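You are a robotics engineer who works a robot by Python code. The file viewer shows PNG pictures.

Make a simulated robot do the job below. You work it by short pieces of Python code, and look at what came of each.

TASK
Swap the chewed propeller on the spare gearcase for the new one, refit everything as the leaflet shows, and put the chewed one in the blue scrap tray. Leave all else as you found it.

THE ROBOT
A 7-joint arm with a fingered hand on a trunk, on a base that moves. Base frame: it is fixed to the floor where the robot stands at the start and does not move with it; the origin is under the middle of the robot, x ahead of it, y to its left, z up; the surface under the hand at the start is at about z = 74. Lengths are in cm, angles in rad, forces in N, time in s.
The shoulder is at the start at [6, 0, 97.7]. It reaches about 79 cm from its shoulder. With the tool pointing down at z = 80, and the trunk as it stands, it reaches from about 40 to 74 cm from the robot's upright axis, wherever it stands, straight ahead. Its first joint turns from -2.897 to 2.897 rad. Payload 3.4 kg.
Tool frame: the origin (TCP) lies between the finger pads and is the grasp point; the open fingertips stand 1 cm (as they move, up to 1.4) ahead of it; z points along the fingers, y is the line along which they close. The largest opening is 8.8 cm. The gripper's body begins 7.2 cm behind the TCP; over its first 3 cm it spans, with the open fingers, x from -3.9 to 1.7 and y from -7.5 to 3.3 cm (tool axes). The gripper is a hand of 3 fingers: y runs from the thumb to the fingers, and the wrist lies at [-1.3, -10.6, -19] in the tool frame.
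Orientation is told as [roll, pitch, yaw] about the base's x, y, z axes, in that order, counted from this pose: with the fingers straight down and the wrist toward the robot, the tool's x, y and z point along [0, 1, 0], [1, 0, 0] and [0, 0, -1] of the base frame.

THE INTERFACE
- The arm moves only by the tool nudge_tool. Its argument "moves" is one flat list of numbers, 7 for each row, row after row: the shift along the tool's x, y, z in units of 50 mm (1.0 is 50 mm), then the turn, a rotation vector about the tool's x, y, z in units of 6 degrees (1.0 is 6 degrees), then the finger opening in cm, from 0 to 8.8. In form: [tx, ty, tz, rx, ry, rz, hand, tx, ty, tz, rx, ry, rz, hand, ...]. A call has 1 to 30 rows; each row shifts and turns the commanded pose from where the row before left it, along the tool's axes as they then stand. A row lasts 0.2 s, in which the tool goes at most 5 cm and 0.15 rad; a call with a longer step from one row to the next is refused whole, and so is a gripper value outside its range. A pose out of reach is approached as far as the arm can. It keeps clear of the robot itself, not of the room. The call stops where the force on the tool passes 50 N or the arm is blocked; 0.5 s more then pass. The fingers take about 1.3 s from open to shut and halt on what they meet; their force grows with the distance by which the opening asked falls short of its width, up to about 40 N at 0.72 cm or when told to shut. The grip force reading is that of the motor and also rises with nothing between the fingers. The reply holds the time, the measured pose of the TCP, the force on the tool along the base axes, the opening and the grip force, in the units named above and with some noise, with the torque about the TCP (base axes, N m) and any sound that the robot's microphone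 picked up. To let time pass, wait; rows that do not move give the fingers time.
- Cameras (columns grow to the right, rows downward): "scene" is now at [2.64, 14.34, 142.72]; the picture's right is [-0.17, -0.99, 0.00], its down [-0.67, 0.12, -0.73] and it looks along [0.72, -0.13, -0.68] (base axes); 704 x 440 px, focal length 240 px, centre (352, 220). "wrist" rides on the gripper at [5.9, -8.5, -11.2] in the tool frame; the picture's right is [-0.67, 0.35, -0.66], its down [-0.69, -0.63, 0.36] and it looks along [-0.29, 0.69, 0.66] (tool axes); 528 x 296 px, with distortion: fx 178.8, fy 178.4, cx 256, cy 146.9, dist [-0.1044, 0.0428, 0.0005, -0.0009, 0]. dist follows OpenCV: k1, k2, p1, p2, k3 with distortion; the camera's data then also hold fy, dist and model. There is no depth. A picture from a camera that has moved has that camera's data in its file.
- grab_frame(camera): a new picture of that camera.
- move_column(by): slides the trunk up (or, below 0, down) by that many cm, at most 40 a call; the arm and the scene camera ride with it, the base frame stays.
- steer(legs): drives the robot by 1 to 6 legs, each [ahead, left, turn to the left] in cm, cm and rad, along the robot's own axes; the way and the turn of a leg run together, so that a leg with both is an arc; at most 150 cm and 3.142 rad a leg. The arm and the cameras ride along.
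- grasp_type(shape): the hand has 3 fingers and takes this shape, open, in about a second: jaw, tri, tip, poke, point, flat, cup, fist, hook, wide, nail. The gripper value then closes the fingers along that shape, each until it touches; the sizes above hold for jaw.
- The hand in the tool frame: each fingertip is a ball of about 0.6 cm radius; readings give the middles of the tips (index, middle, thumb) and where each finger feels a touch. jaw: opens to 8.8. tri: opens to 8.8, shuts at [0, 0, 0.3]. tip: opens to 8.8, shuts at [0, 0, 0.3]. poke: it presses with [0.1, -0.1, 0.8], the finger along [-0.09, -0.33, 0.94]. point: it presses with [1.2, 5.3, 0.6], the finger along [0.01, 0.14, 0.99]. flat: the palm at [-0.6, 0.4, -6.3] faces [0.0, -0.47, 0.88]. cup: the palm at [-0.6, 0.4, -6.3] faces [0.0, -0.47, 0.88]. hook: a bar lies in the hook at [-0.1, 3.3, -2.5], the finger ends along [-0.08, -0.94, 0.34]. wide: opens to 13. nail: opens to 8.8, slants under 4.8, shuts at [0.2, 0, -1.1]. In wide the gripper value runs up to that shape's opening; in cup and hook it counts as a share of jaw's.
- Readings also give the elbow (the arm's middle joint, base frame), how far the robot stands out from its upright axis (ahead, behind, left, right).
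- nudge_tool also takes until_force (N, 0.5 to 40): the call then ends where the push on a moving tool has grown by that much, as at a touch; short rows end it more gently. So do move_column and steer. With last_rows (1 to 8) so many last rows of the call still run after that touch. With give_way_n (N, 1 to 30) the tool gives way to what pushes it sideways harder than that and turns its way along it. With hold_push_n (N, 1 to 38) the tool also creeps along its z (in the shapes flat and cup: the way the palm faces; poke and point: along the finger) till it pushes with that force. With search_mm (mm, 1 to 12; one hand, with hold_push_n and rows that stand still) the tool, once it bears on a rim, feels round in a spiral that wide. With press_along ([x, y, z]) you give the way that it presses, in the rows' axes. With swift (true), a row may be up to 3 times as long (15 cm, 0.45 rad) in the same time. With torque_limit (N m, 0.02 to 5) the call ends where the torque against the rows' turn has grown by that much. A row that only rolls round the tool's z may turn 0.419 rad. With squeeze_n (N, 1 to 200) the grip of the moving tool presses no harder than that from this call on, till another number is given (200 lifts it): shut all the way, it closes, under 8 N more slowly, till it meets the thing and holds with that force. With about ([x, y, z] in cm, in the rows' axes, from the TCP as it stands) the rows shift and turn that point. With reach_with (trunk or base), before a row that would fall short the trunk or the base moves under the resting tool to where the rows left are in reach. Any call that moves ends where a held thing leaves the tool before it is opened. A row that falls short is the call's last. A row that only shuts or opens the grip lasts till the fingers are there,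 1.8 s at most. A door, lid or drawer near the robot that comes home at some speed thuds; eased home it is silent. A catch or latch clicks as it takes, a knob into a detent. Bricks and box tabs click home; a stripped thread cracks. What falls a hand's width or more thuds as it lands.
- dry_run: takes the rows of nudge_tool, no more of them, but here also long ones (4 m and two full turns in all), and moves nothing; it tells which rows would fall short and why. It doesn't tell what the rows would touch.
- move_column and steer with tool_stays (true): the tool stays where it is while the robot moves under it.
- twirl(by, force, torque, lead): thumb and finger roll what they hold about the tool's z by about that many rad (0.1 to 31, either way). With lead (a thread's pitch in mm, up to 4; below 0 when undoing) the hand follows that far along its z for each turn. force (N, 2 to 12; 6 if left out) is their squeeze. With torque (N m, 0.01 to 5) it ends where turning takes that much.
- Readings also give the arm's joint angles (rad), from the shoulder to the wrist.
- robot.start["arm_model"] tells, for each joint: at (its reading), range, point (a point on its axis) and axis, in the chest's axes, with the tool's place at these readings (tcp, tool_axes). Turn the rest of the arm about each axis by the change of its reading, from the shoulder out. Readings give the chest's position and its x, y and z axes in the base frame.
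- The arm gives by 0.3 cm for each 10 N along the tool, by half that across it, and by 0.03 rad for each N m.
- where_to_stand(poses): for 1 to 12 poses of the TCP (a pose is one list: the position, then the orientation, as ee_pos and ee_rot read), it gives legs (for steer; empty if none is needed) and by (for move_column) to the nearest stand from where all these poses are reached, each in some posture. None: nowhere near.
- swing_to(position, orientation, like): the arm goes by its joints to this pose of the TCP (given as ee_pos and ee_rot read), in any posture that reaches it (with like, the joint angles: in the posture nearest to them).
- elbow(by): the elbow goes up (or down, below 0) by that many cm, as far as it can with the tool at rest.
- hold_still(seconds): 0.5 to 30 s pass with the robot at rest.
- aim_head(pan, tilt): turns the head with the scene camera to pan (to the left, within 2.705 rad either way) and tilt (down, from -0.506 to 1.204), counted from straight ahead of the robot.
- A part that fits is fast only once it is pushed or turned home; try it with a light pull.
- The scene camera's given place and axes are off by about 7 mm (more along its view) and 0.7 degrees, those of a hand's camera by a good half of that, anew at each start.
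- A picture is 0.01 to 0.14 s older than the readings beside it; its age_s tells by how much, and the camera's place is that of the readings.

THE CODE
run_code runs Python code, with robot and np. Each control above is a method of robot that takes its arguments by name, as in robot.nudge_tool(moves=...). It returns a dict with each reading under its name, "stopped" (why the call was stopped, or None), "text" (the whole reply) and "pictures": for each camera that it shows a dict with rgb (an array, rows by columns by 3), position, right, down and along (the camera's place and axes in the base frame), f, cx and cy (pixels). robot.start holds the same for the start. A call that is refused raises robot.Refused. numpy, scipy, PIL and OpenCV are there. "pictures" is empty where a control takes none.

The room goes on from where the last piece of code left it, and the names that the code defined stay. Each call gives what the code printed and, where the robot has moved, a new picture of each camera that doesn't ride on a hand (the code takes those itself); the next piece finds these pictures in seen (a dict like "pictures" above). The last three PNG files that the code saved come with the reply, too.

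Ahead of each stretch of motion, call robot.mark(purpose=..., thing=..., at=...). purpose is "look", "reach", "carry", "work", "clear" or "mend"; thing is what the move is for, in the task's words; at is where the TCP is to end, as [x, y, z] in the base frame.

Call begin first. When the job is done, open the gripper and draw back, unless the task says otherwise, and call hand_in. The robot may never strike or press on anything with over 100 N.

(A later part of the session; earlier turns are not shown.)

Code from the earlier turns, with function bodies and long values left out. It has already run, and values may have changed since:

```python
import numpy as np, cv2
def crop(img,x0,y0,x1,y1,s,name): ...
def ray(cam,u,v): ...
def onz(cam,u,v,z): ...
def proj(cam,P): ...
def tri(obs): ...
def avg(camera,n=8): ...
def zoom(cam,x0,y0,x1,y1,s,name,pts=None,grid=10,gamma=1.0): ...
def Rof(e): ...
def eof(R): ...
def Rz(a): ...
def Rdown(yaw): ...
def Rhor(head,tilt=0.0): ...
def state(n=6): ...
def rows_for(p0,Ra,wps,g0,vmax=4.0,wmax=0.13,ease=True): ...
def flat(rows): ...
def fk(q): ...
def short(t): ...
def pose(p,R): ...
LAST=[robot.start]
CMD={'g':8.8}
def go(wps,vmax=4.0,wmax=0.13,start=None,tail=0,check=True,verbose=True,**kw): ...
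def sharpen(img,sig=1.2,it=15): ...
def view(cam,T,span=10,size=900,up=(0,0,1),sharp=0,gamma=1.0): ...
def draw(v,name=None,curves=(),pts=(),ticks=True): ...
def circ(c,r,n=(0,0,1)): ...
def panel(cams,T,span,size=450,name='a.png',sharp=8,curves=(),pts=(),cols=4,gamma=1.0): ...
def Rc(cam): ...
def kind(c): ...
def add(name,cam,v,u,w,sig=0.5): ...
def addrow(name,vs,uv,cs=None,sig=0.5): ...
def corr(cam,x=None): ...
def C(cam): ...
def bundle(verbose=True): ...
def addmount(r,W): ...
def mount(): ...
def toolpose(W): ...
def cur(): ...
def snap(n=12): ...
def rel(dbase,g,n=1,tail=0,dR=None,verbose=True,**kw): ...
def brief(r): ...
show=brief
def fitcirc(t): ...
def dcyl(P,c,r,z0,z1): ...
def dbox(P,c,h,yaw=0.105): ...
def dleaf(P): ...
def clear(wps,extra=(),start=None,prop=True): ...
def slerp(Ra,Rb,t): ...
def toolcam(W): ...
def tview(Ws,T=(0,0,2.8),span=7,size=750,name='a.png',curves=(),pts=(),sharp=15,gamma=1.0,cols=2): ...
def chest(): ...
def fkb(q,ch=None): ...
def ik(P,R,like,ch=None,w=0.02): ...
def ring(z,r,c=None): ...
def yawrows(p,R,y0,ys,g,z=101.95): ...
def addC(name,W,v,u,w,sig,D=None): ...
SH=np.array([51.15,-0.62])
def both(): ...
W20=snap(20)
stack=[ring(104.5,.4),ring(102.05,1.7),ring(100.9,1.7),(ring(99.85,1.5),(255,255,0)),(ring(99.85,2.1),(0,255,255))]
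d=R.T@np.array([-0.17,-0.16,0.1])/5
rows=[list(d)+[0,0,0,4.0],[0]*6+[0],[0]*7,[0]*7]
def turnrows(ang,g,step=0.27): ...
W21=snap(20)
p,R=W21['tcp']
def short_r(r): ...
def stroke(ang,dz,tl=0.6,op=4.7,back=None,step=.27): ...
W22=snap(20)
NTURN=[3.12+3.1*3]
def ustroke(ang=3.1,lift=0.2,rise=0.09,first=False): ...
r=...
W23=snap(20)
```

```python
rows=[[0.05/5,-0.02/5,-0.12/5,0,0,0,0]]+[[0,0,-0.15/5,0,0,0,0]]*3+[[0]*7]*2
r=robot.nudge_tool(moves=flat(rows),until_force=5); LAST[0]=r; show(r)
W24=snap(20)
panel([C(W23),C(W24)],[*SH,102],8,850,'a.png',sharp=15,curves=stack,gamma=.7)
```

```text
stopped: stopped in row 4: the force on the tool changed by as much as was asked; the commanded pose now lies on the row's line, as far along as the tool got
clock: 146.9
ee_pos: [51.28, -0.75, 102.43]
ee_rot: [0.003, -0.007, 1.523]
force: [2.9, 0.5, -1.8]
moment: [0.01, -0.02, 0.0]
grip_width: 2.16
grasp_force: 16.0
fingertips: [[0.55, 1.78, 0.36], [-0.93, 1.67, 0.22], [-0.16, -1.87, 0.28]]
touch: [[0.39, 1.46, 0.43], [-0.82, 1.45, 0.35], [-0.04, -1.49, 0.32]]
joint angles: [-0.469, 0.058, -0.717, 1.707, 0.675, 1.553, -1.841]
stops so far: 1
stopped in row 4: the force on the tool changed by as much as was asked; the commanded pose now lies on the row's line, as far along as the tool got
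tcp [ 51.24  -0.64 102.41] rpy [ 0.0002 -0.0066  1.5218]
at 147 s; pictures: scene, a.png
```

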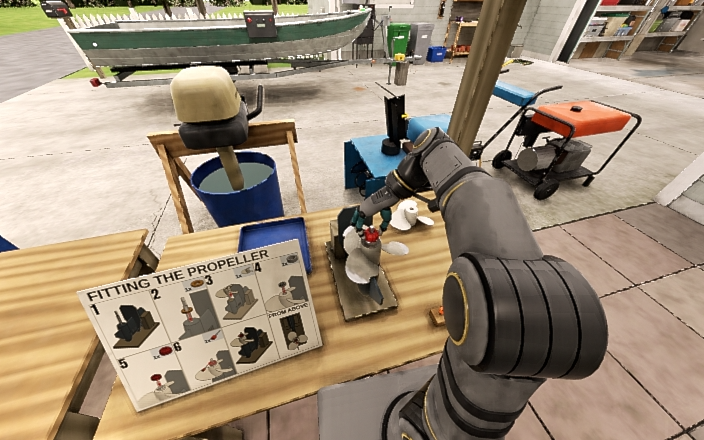

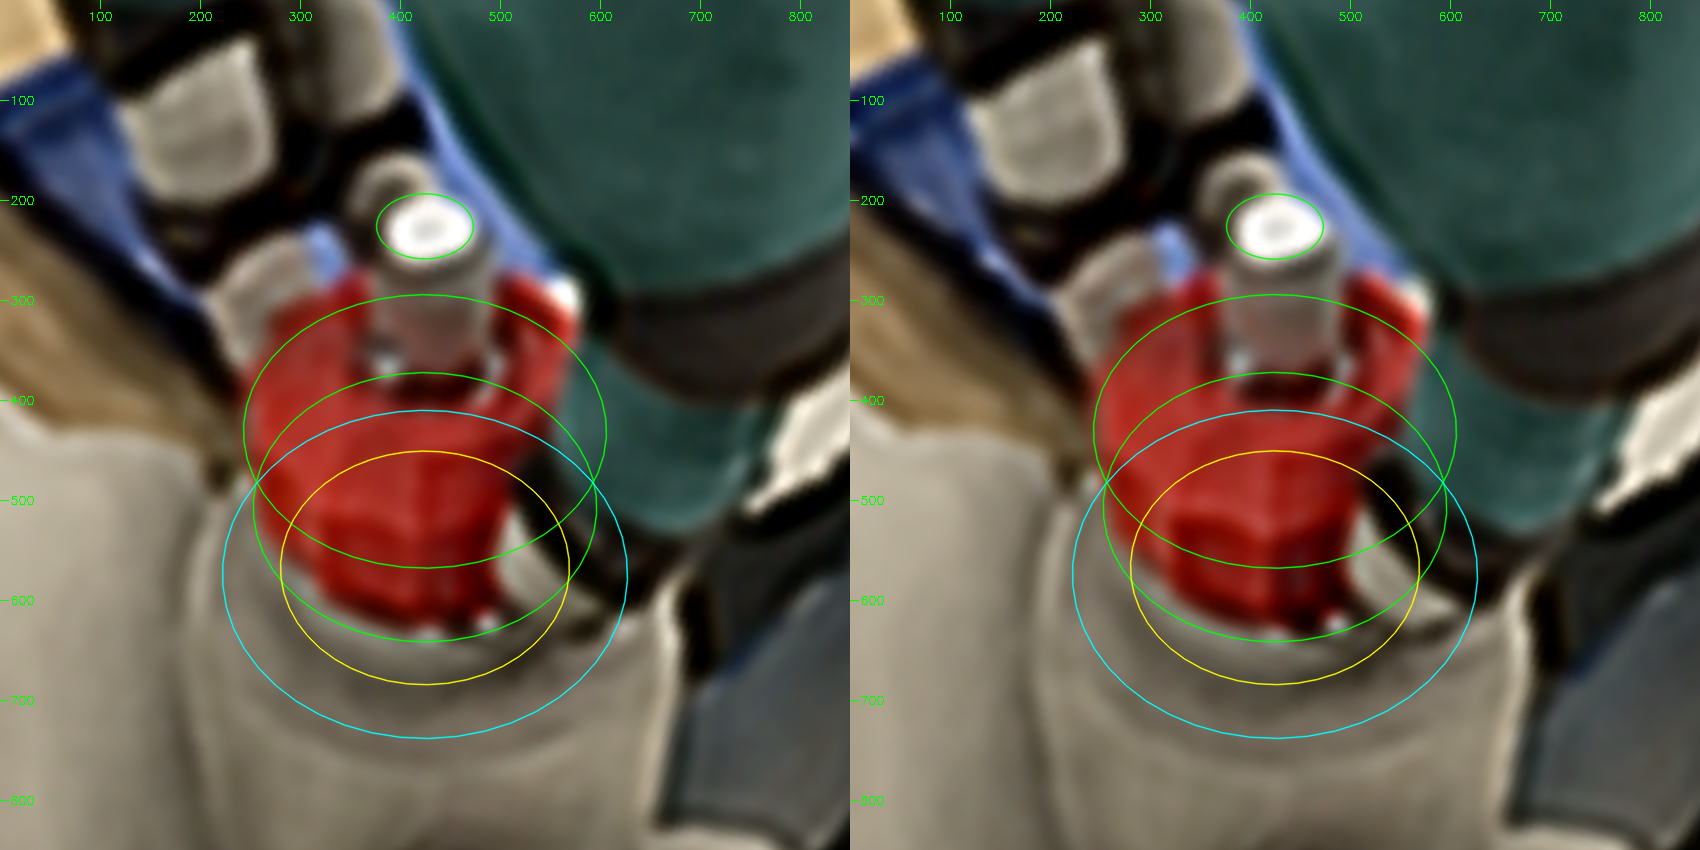

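```python
for i in range(4):
    r=ustroke(lift=0.3,rise=0.09)
    if r['stopped'] or r['mean force'][2]>-1.2 or r.get('heard'): break
W25=snap(20)
panel([C(W24),C(W25)],[*SH,102],8,850,'a.png',sharp=15,curves=stack,gamma=.7)
print(NTURN[0]/6.283); show(r)
```

```text
None t 155.8 pos [51.05, -0.73, 102.43] yaw 1.53 F [3.79, 0.41, -2.9] M [0.03, 0.01, -0.02] w 2.18 15.9 heard None
None t 165.7 pos [51.21, -0.72, 102.47] yaw 1.528 F [2.73, -2.7, -4.03] M [-0.05, 0.0, 0.02] w 2.27 16.1 heard None
None t 175.1 pos [51.35, -0.73, 102.55] yaw 1.524 F [4.23, -1.83, -5.72] M [-0.01, -0.02, -0.08] w 2.15 16.2 heard None
None t 185.2 pos [51.18, -0.77, 102.71] yaw 1.531 F [2.84, -0.94, -1.0] M [0.04, -0.02, -0.02] w 2.18 16.0 heard None
tcp [ 51.11  -0.63 102.93] rpy [ 0.004  -0.006   1.5308]
4.93713194333917
stopped: None
clock: 185.2
ee_pos: [51.18, -0.77, 102.71]
ee_rot: [0.004, -0.007, 1.531]
force: [1.5, -2.3, -1.3]
mean force: [2.84, -0.94, -1.0]
moment: [0.04, -0.02, -0.02]
grip_width: 2.18
grasp_force: 16.0
fingertips: [[0.42, 1.73, 0.41], [-1.01, 1.59, 0.25], [-0.05, -2.0, 0.23]]
touch: [[0.34, 1.53, 0.37], [-0.86, 1.32, 0.26], [-0.04, -1.61, 0.2]]
joint angles: [-0.496, 0.066, -0.747, 1.686, 0.679, 1.573, -1.84]
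stops so far: 1
at 185 s; pictures: scene, a.png
```

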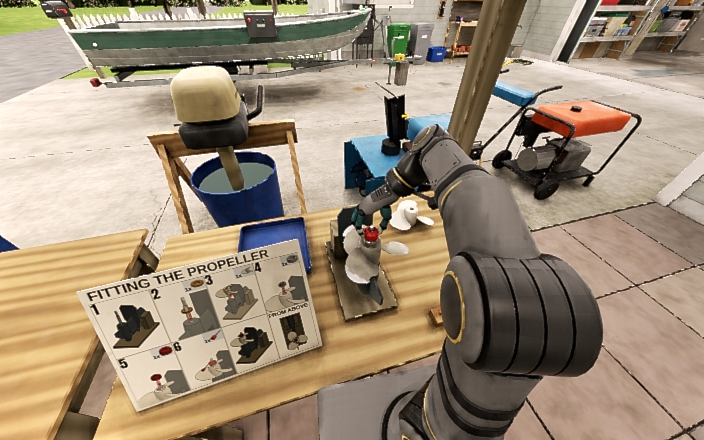

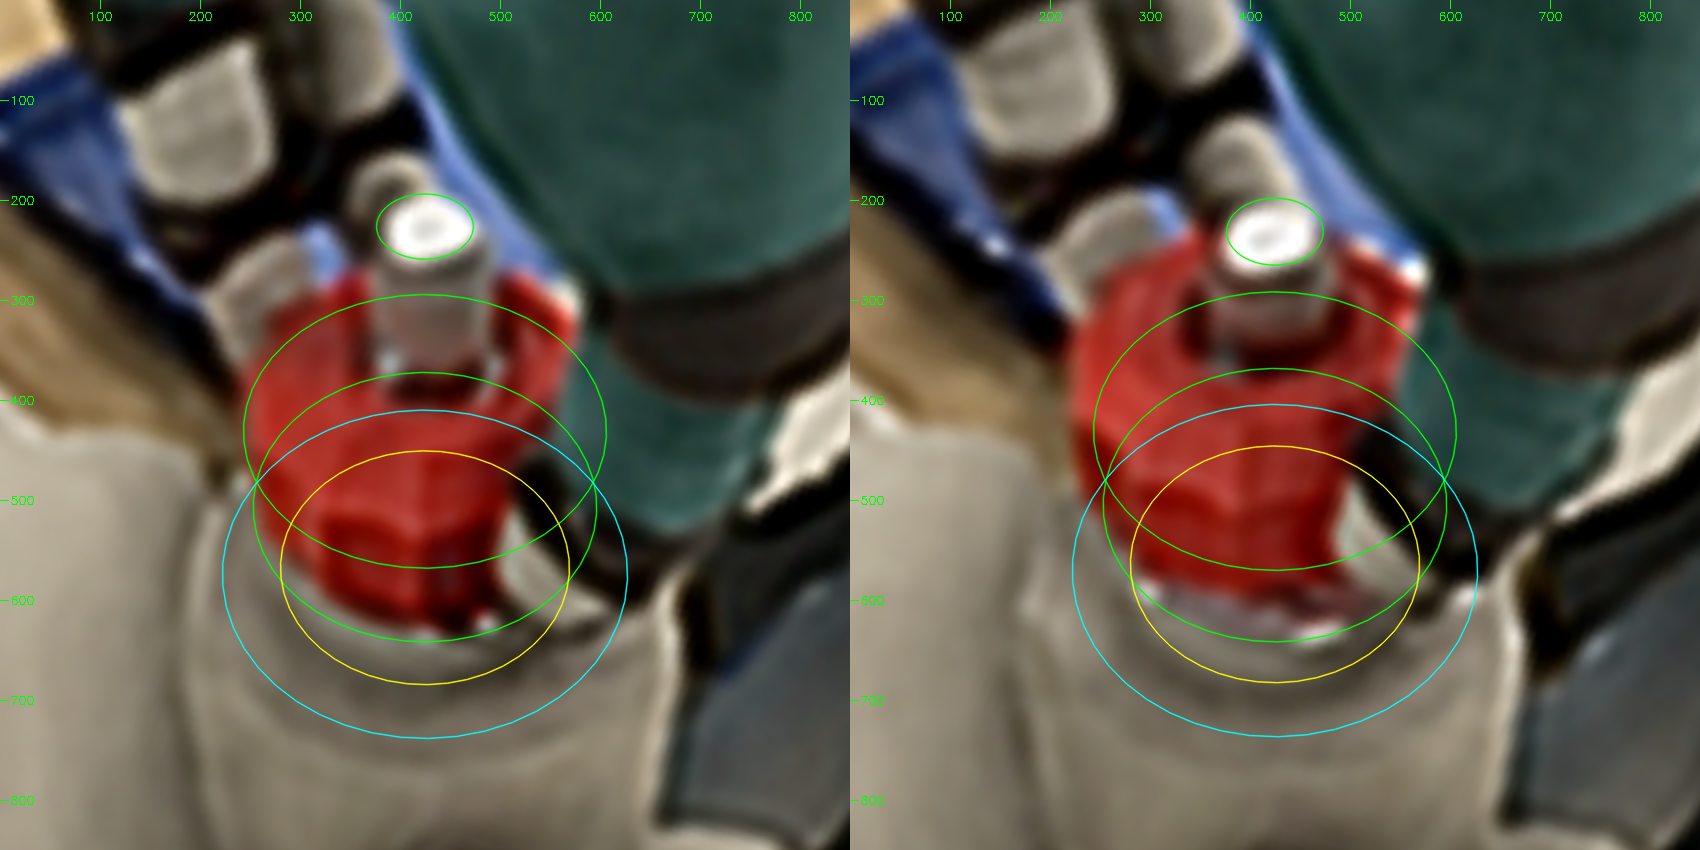

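```python
robot.mark(purpose='work',thing='lift the red nut off the shaft',at=[51.2,-0.65,106.5])
rows=[[-0.05/5,-0.02/5,-0.15/5,0,0,0,0]]+[[0,0,-0.2/5,0,0,0,0]]*3+[[0,0,-0.4/5,0,0,0,0]]*8
r=robot.nudge_tool(moves=flat(rows),until_force=5); LAST[0]=r; show(r)
W26=snap(20)
panel([C(W25),C(W26)],[*SH,103],10,850,'a.png',sharp=15,curves=stack,gamma=.7)
```

```text
stopped: None
clock: 188.1
ee_pos: [51.07, -0.73, 106.87]
ee_rot: [0.006, -0.004, 1.528]
force: [-0.9, 0.2, -0.3]
moment: [-0.01, 0.0, 0.04]
grip_width: 2.11
grasp_force: 15.4
fingertips: [[0.42, 1.73, 0.41], [-1.01, 1.59, 0.25], [-0.1, -2.05, 0.29]]
touch: [[0.4, 1.47, 0.43], [-0.82, 1.28, 0.35], [-0.01, -1.65, 0.35]]
joint angles: [-0.482, 0.065, -0.738, 1.56, 0.679, 1.674, -1.759]
stops so far: 1
tcp [ 51.12  -0.68 106.72] rpy [ 0.0059 -0.0031  1.5271]
at 188 s; pictures: scene, a.png
```

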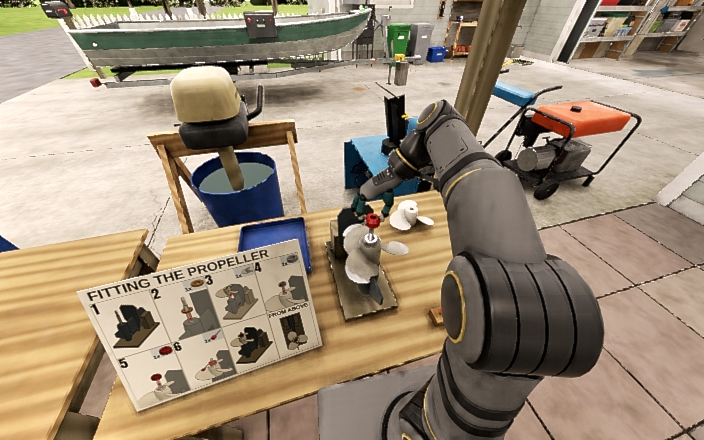

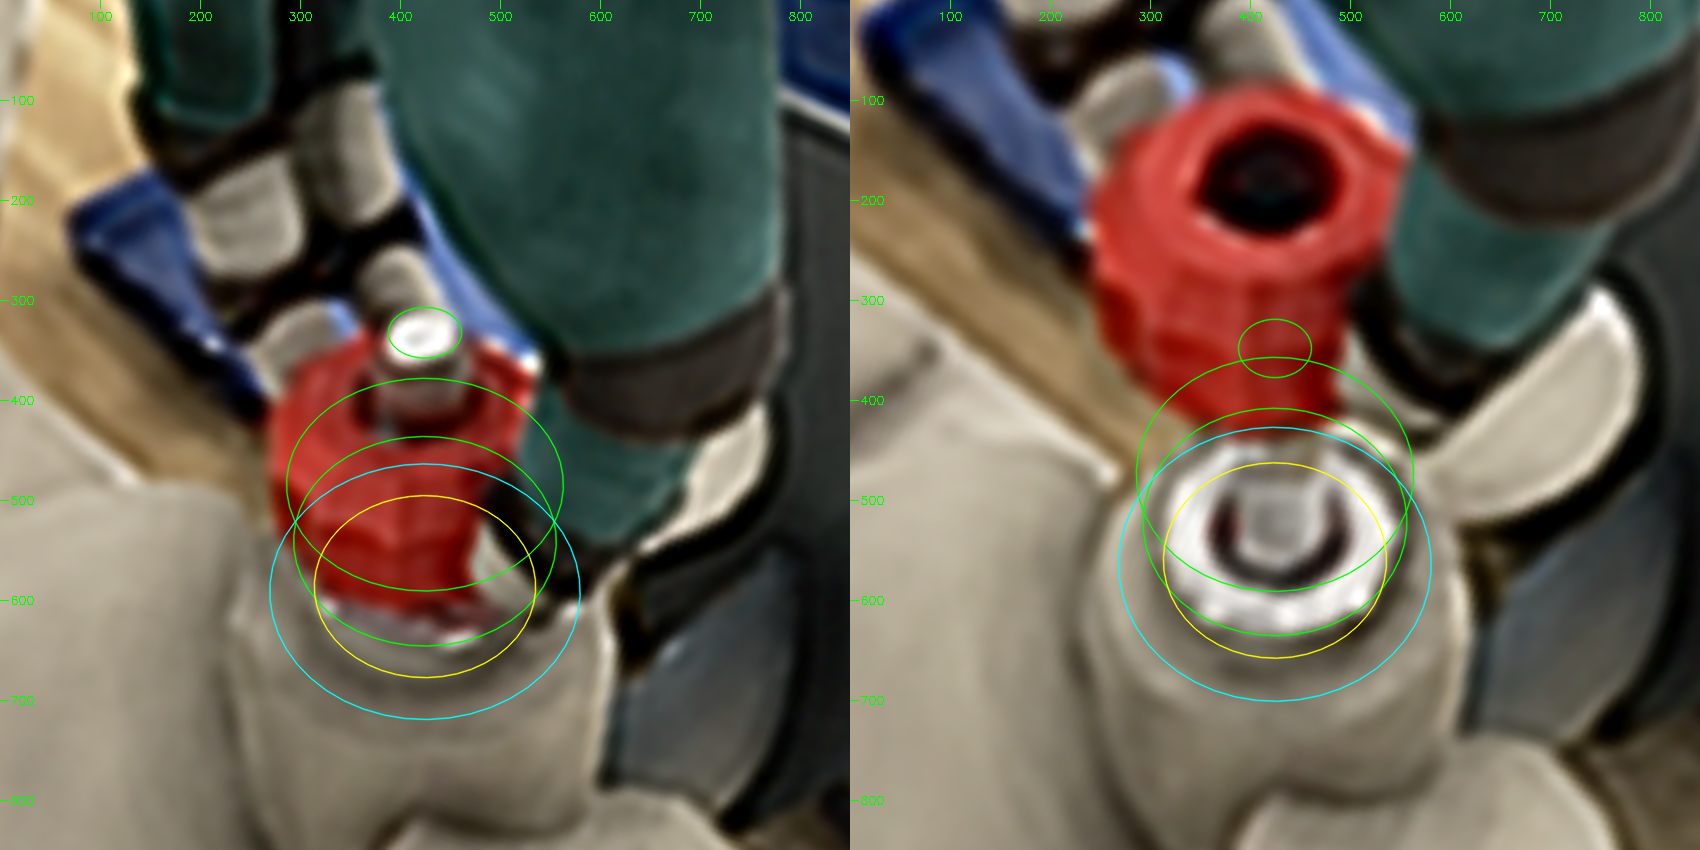

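```python
NUT_HOLD=dict(W=W26,tips=W26['tips'])
p,R=both()
YP=-0.25
NUT_AT=np.array([57,-22.5])
wps=[([52,-5,108.5],Rdown(1.25),0),([56.5,-21,104],Rdown(0.45),0),([*NUT_AT,88],Rdown(-.1),0),([*NUT_AT,76.8],Rdown(YP),0)]
clear(wps,extra=[([0,0,.2],1.9)])
robot.mark(purpose='carry',thing='red nut to the bench',at=[57,-22.5,75.0])
r=go(wps,start=(p,R),wmax=.14)
if r and not r['stopped']:
    r=rel([0,0,-3.0],0,n=15,until_force=2.5)
W27=snap(20)
p,R=W27['tcp']
tview([W26,W27],T=(0,0,.5),span=9,size=800,gamma=.8)
```

```text
{'case': (8.2, 7, '30/31'), 'plate': (8.7, 10, '7/31'), 'table': (0.7, 10, '30/31'), 'leaf': (14.7, 1, '0/31'), 'prop': (2.4, 7, '28/31')}
stopped: None
clock: 191.8
ee_pos: [57.14, -22.74, 76.84]
ee_rot: [0.001, -0.005, -0.245]
force: [0.5, -0.4, 0.8]
moment: [-0.03, -0.01, -0.03]
grip_width: 2.13
grasp_force: 16.3
fingertips: [[0.63, 1.82, 0.4], [-1.01, 1.59, 0.25], [-0.06, -1.93, 0.2]]
touch: [[0.49, 1.64, 0.4], [-0.72, 1.26, 0.31], [-0.01, -1.56, 0.19]]
joint angles: [-0.101, 0.56, -0.705, 2.11, 1.803, 0.457, -1.822]
stops so far: 1
stopped: stopped in row 11: the force on the tool changed by as much as was asked; the commanded pose now lies on the row's line, as far along as the tool got
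clock: 194.6
ee_pos: [57.18, -22.6, 75.04]
ee_rot: [0.003, -0.005, -0.245]
force: [-0.1, 0.4, 0.7]
moment: [-0.01, -0.06, 0.0]
grip_width: 2.12
grasp_force: 15.9
fingertips: [[0.63, 1.82, 0.4], [-0.88, 1.54, 0.29], [0.1, -1.88, 0.26]]
touch: [[0.66, 1.5, 0.34], [-0.78, 1.16, 0.3], [0.05, -1.53, 0.22]]
joint angles: [-0.094, 0.623, -0.689, 2.105, 1.92, 0.482, -1.911]
stops so far: 1
stopped in row 11: the force on the tool changed by as much as was asked; the commanded pose now lies on the row's line, as far along as the tool got
tcp [ 57.18 -22.46  75.08] rpy [ 0.0027 -0.0037 -0.2469]
at 195 s; pictures: scene, a.png
```

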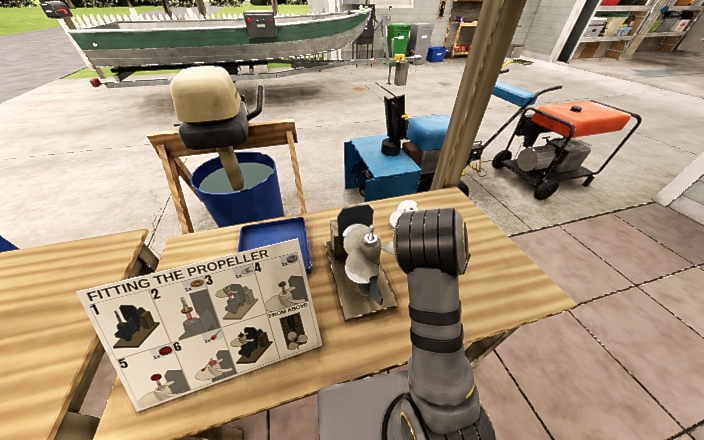

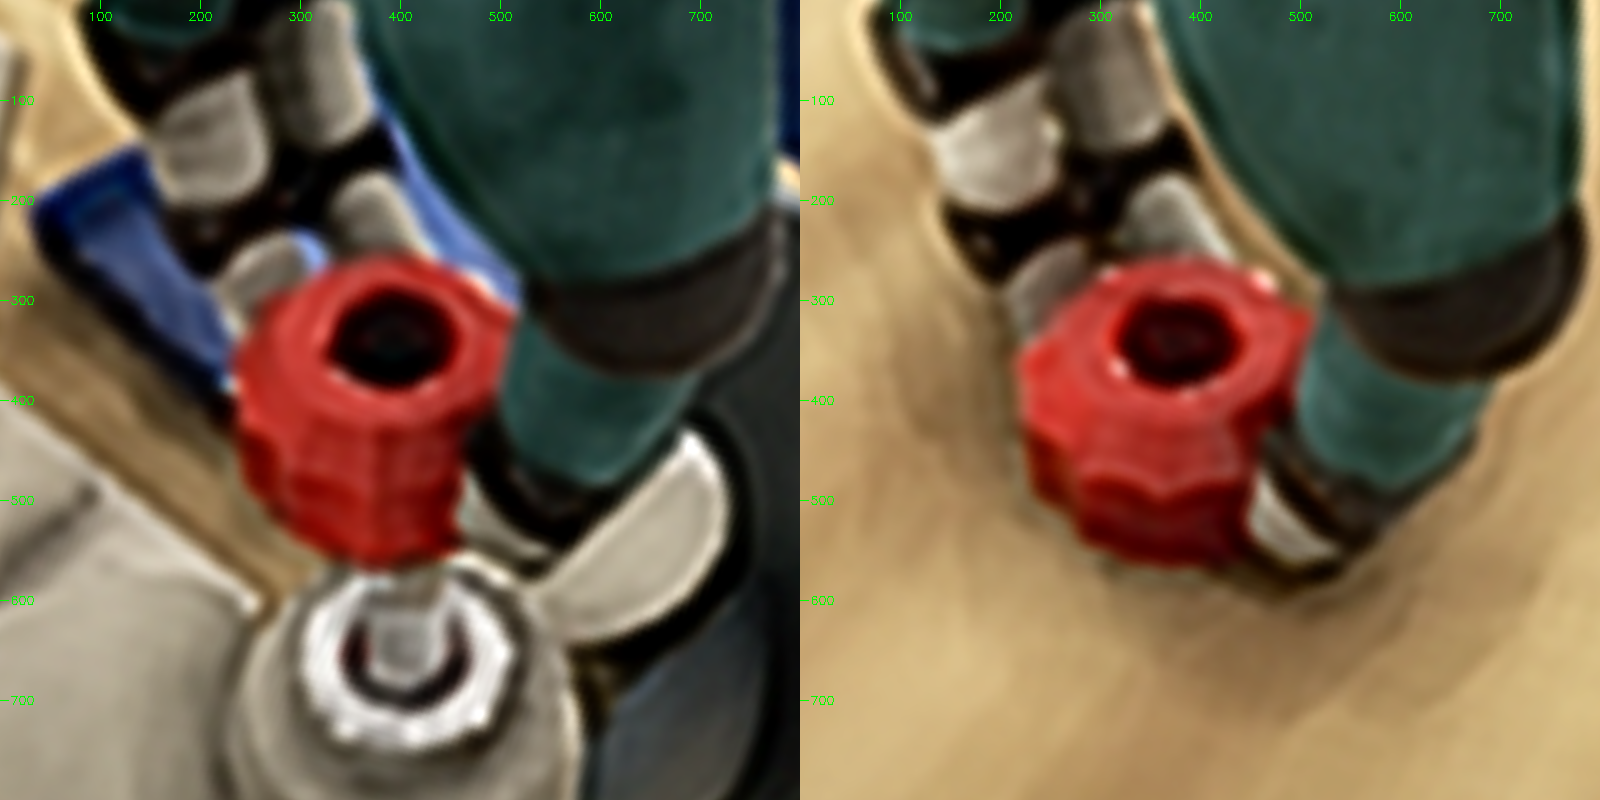

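```python
NUT_PARK=dict(W=W27,tcp=both(),tips=W27['tips'])
robot.mark(purpose='clear',thing='red nut on the bench',at=[57.2,-22.5,79])
r=robot.nudge_tool(moves=flat([[0]*6+[4.4],[0,0,-.05,0,0,0,4.8],[0,0,-.3,0,0,0,4.8],[0,0,-.4,0,0,0,4.8]])); LAST[0]=r; CMD['g']=4.8; short_r(r)
W28=snap(12)
robot.mark(purpose='reach',thing='grey spacer on the propeller hub',at=[51.15,-0.62,100.9])
p,R=both()
wps=[([57,-22,100],Rdown(-.15),4.6),([55,-15,107.5],Rdown(-.05),4.4),([51.6,-2.5,108],Rdown(0),4.4),([*SH,106.3],Rdown(0),4.4),([*SH,103.0],Rdown(0),4.4)]
clear(wps)
r=go(wps,start=(p,R))
W29=snap(25); S29=avg('scene',6)
stack=[ring(104.5,.4),(ring(100.65,1.5),(255,255,0)),(ring(99.85,1.5),(255,255,0)),(ring(99.85,2.1),(0,255,255))]
panel([C(W29),C(S29)],[*SH,101.5],9,850,'a.png',sharp=15,curves=stack,gamma=.8)
panel([C(W28)],[57.2,-22.5,75],9,700,'b.png',sharp=15,curves=[ring(74,1.7,(57.2,-22.5)),ring(75.7,.65,(57.2,-22.5))],gamma=.8)
```

```text
None t 197.0 pos [57.17, -22.74, 78.82] yaw -0.245 F [-0.2, 0.8, 0.0] M [0.02, 0.01, 0.02] w 4.74 0.0 heard None
tcp [ 57.13 -22.69  78.81] rpy [ 0.0008 -0.0021 -0.2486]
{'case': (8.2, 0, '26/27'), 'plate': (6.5, 1, '26/27'), 'table': (4.2, 0, '0/27'), 'leaf': (13.2, 7, '26/27'), 'prop': (0.7, 0, '26/27')}
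stopped: None
clock: 200.4
ee_pos: [51.1, -0.41, 102.81]
ee_rot: [0.0, -0.002, -0.003]
force: [-0.3, 0.4, 0.0]
moment: [0.0, -0.01, 0.01]
grip_width: 4.47
grasp_force: 0.1
fingertips: [[0.49, 2.8, 0.32], [-0.85, 2.78, 0.32], [-0.04, -2.85, 0.35]]
joint angles: [-0.52, -0.459, -0.325, 2.136, -0.346, 0.822, 0.339]
stops so far: 1
tcp [ 51.12  -0.51 102.9 ] rpy [-0.0013 -0.0008 -0.0007]
at 200 s; pictures: scene, a.png, b.png
```

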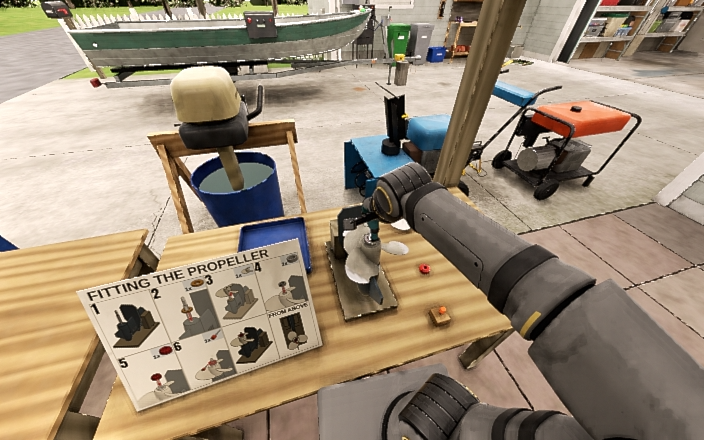

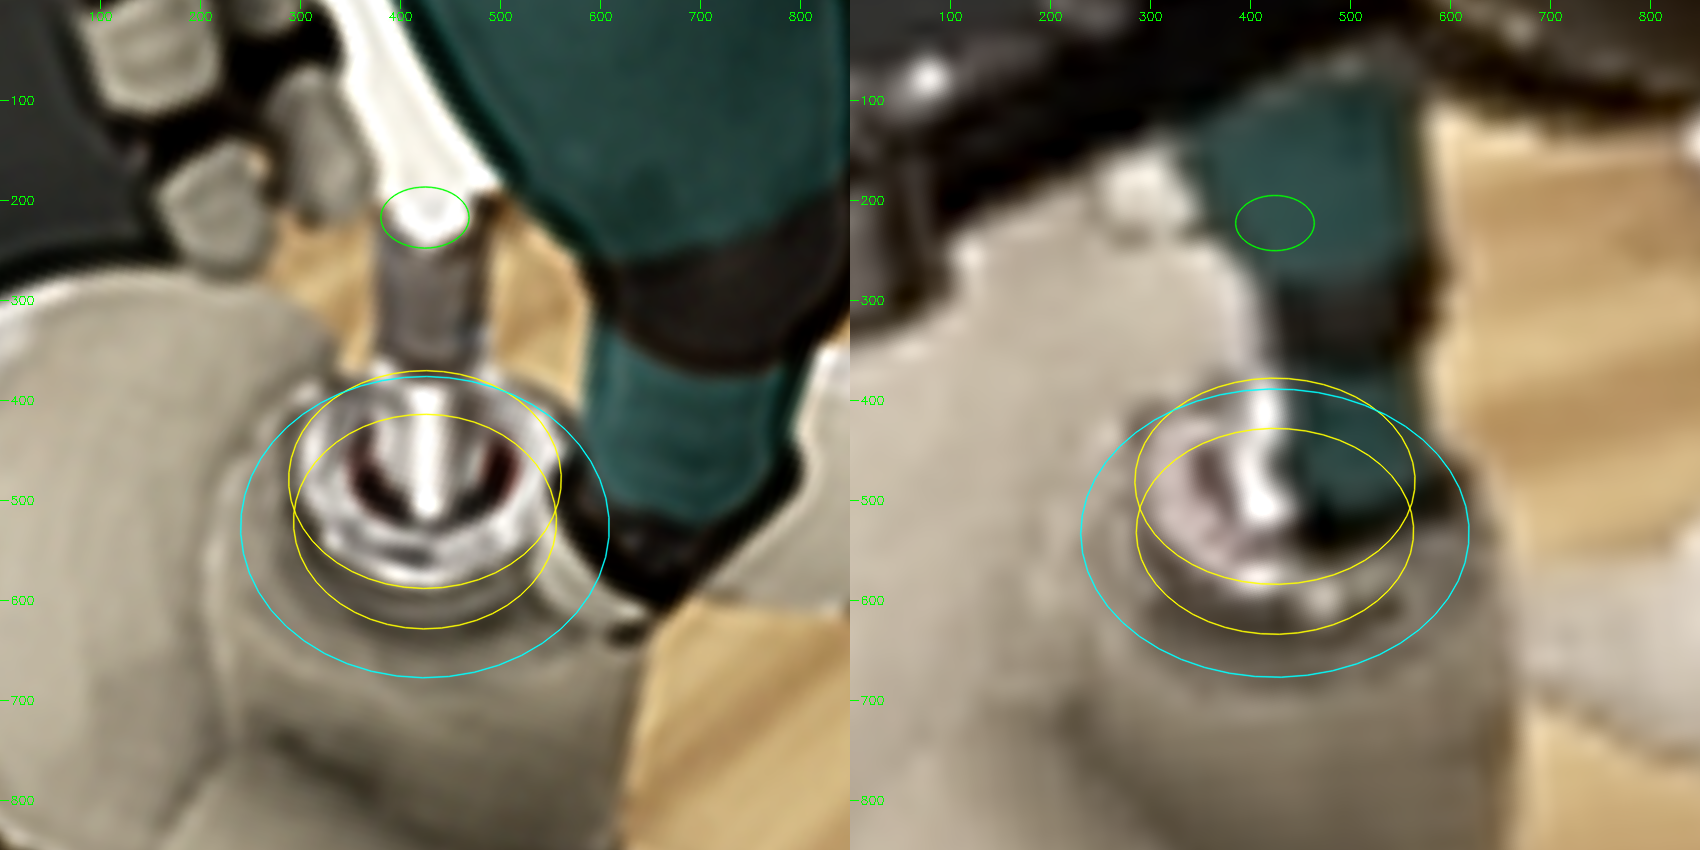

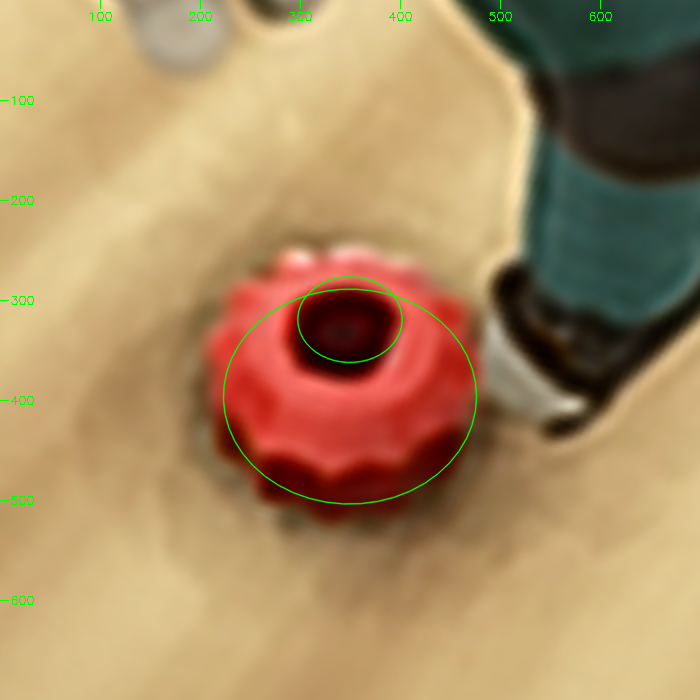

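```python
r=rel([0,0,-2.1],[4.0,3.7,3.7,3.7,3.7,3.7,3.7],n=7,until_force=2.5)
print(both()[0])
W30=snap(15)
panel([C(W29),C(W30)],[*SH,101.0],8,850,'a.png',sharp=15,curves=stack,gamma=.8)
```

```text
stopped: None
clock: 202.2
ee_pos: [51.17, -0.46, 100.91]
ee_rot: [0.0, -0.002, -0.003]
force: [-0.3, 0.0, -0.6]
moment: [0.0, 0.02, -0.01]
grip_width: 3.78
grasp_force: 0.0
fingertips: [[0.48, 2.48, 0.34], [-0.91, 2.58, 0.36], [-0.02, -2.48, 0.27]]
joint angles: [-0.508, -0.454, -0.325, 2.197, -0.354, 0.757, 0.351]
stops so far: 1
[ 51.1084711   -0.43779358 100.88414253]
tcp [ 51.05  -0.42 100.86] rpy [ 0.0018 -0.0013 -0.0031]
at 202 s; pictures: scene, a.png
```

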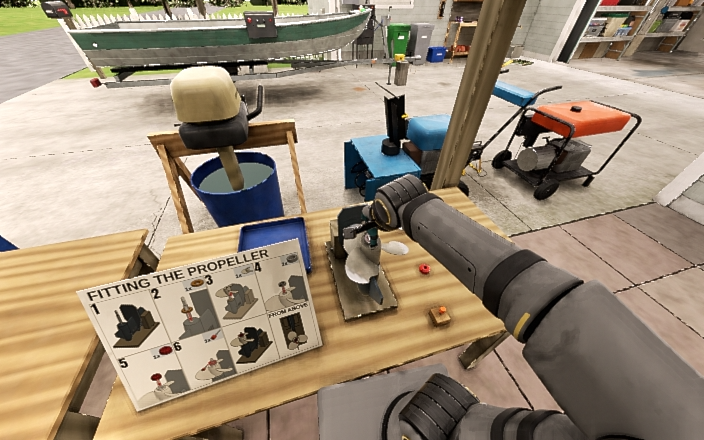

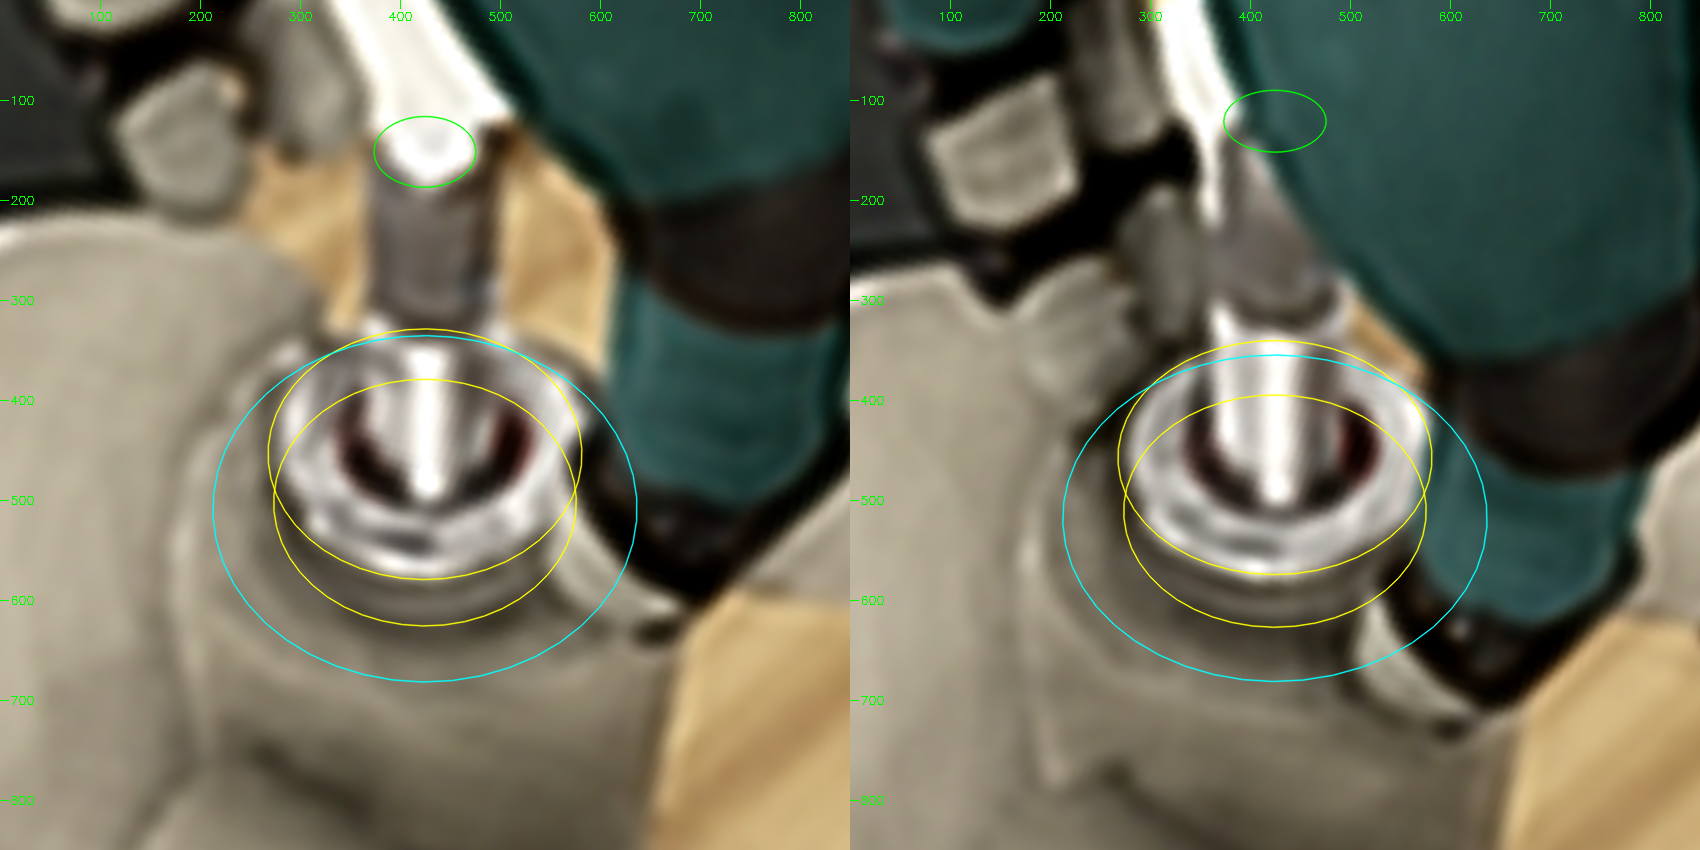

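```python
rows=[[0,0,0.13/5,0,0,0,3.4],[0]*7,[0]*7,[0]*7,[0]*7]
r=robot.nudge_tool(moves=flat(rows),squeeze_n=9); LAST[0]=r; CMD['g']=0; show(r); print(fitcirc(r['fingertips']))
W31=snap(15)
panel([C(W30),C(W31)],[*SH,101.0],8,850,'a.png',sharp=15,curves=stack,gamma=.8)
```

```text
stopped: None
clock: 204.0
ee_pos: [51.12, -0.38, 100.83]
ee_rot: [0.001, -0.002, -0.001]
force: [-0.1, 0.7, 2.6]
mean force: [-0.39, 0.11, 3.43]
moment: [0.01, 0.02, 0.05]
grip_width: 2.5
grasp_force: 9.0
fingertips: [[0.55, 1.74, 0.27], [-0.89, 1.95, 0.35], [0.0, -1.81, 0.21]]
touch: [[0.41, 1.39, 0.42], [-0.86, 1.38, 0.29], [-0.01, -1.47, 0.4]]
joint angles: [-0.506, -0.452, -0.323, 2.201, -0.354, 0.754, 0.354]
stops so far: 1
(array([-0.4282769 ,  0.07395839]), np.float64(1.9320249302004515))
tcp [ 50.97  -0.26 100.75] rpy [ 0.0004 -0.001  -0.0021]
at 204 s; pictures: scene, a.png
```

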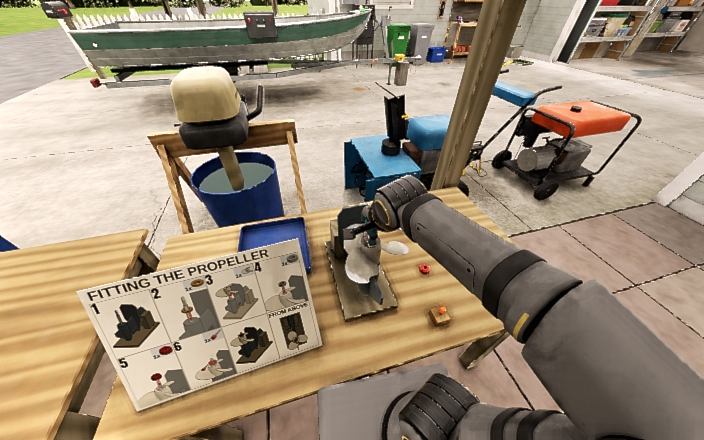

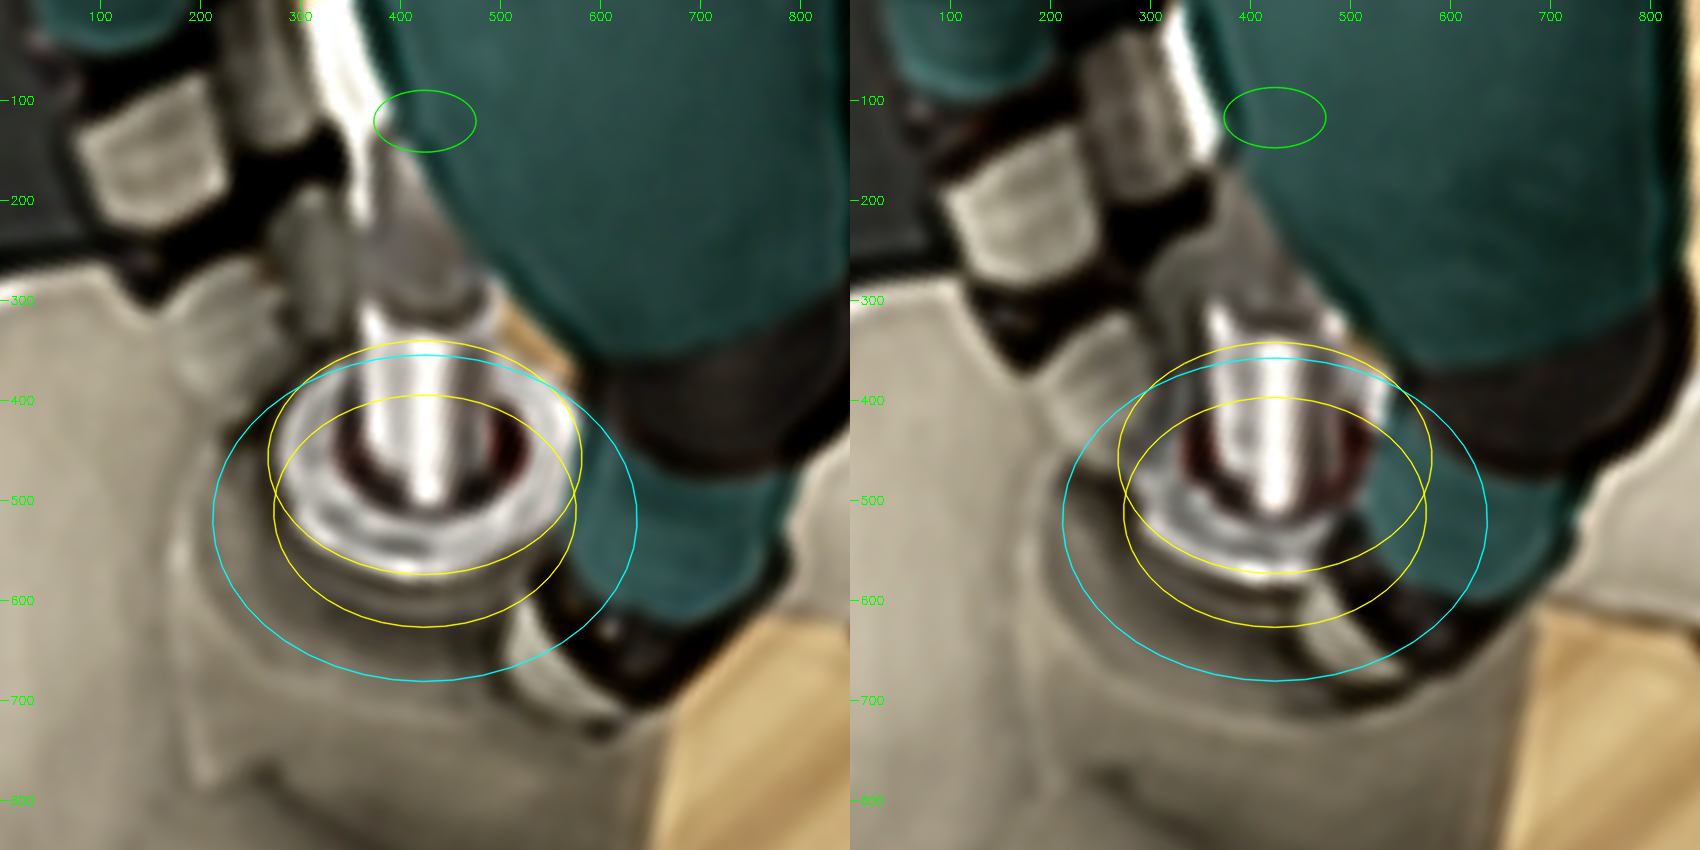

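```python
r=robot.nudge_tool(moves=flat([[0]*6+[3.5],[-0.1/5,0,0,0,0,0,3.5]])); LAST[0]=r; short_r(r)
r=robot.nudge_tool(moves=flat([[0,0,0.08/5,0,0,0,3.5]]*6),until_force=2.0); LAST[0]=r; show(r)
r=robot.nudge_tool(moves=flat([[0]*7]*4),squeeze_n=9); LAST[0]=r; CMD['g']=0; show(r); print(fitcirc(r['fingertips']))
W32=snap(15)
panel([C(W31),C(W32)],[*SH,101.0],8,850,'a.png',sharp=15,curves=stack,gamma=.8)
```

```text
None t 205.9 pos [51.09, -0.6, 100.68] yaw -0.003 F [0.7, 0.6, 0.4] M [0.04, 0.0, 0.0] w 3.54 0.0 heard None
stopped: stopped in row 3: the force on the tool changed by as much as was asked; the commanded pose now lies on the row's line, as far along as the tool got
clock: 206.9
ee_pos: [51.13, -0.61, 100.7]
ee_rot: [0.0, -0.003, -0.003]
force: [-0.3, -0.1, 1.0]
moment: [-0.01, -0.02, 0.01]
grip_width: 3.39
grasp_force: 0.1
fingertips: [[0.49, 2.26, 0.28], [-1.0, 2.22, 0.32], [-0.02, -2.31, 0.17]]
touch: [[0.76, 2.23, 0.95], -, -]
joint angles: [-0.506, -0.452, -0.325, 2.201, -0.356, 0.752, 0.353]
stops so far: 1
stopped in row 3: the force on the tool changed by as much as was asked; the commanded pose now lies on the row's line, as far along as the tool got
stopped: None
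clock: 208.3
ee_pos: [51.13, -0.49, 100.84]
ee_rot: [0.0, -0.003, -0.003]
force: [0.4, 0.6, 1.1]
mean force: [0.05, 0.08, 1.13]
moment: [-0.01, -0.01, 0.0]
grip_width: 2.37
grasp_force: 9.0
fingertips: [[0.5, 1.64, 0.32], [-0.87, 1.79, 0.27], [0.08, -1.87, 0.19]]
touch: [[0.32, 1.34, 0.3], [-0.76, 1.39, 0.56], [-0.01, -1.49, 0.26]]
joint angles: [-0.506, -0.452, -0.325, 2.199, -0.354, 0.752, 0.351]
stops so far: 1
(array([-0.37663126, -0.03523216]), np.float64(1.8907366667532142))
tcp [ 51.01  -0.48 100.82] rpy [ 0.0021 -0.0023 -0.0039]
at 208 s; pictures: scene, a.png
```

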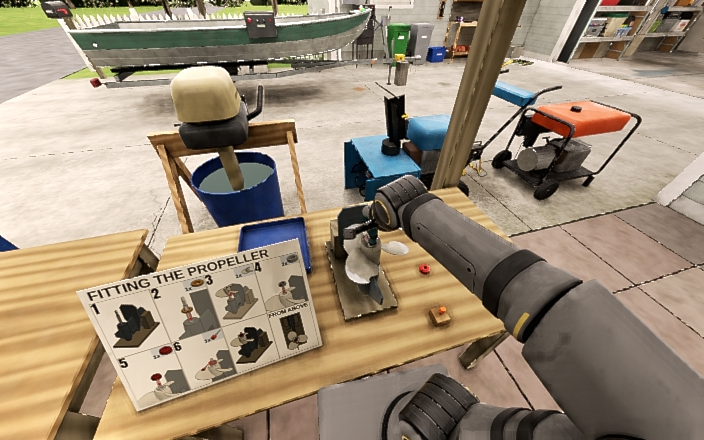

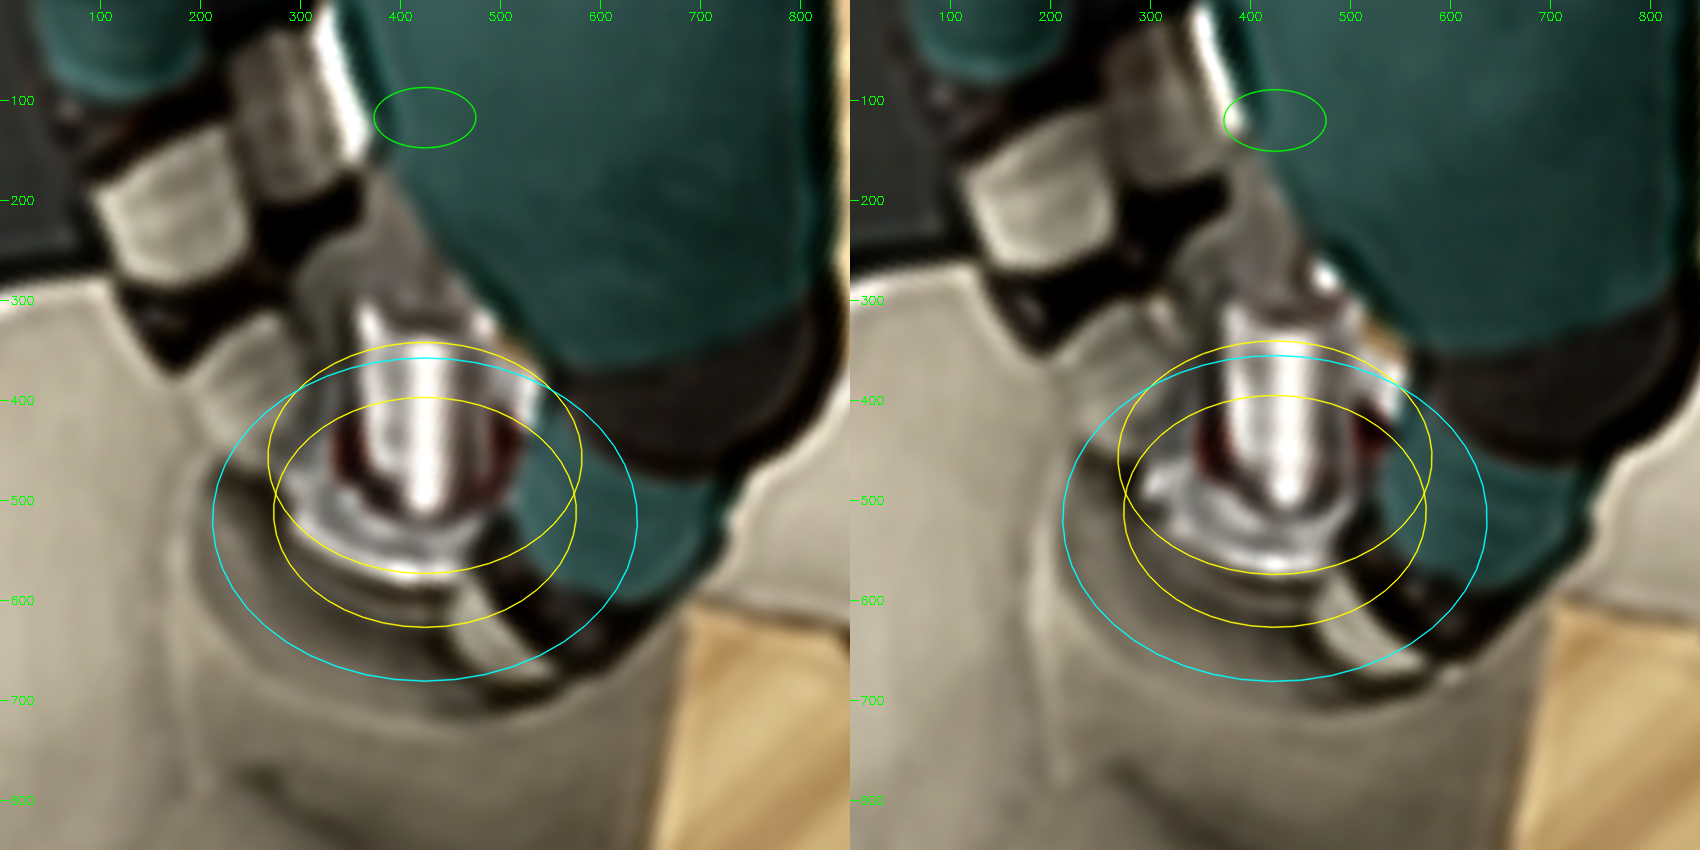

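```python
robot.mark(purpose='work',thing='lift the grey spacer off the shaft',at=[51.1,-0.5,103.6])
r=robot.nudge_tool(moves=flat([[0,0,-0.2/5,0,0,0,0]]*3+[[0,0,-0.45/5,0,0,0,0]]*5+[[0]*7]*2),until_force=5); LAST[0]=r; show(r); print(fitcirc(r['fingertips']))
W33=snap(15)
tview([W32,W33],T=(0,0,.5),span=8,size=800,gamma=.8)
```

```text
stopped: None
clock: 210.5
ee_pos: [51.08, -0.38, 103.6]
ee_rot: [0.001, -0.002, -0.003]
force: [0.3, 0.5, -1.4]
mean force: [-0.05, -0.38, 0.0]
moment: [-0.01, 0.0, 0.04]
grip_width: 2.37
grasp_force: 9.1
fingertips: [[0.5, 1.64, 0.32], [-0.98, 1.78, 0.36], [-0.01, -1.83, 0.24]]
touch: [[0.4, 1.35, 0.32], [-0.88, 1.41, 0.45], [-0.06, -1.32, 0.17]]
joint angles: [-0.513, -0.457, -0.318, 2.112, -0.333, 0.845, 0.326]
stops so far: 1
(array([-0.40175149,  0.00005569]), np.float64(1.8715162496579856))
tcp [ 51.1   -0.53 103.75] rpy [ 0.001  -0.0035 -0.0016]
at 211 s; pictures: scene, a.png
```

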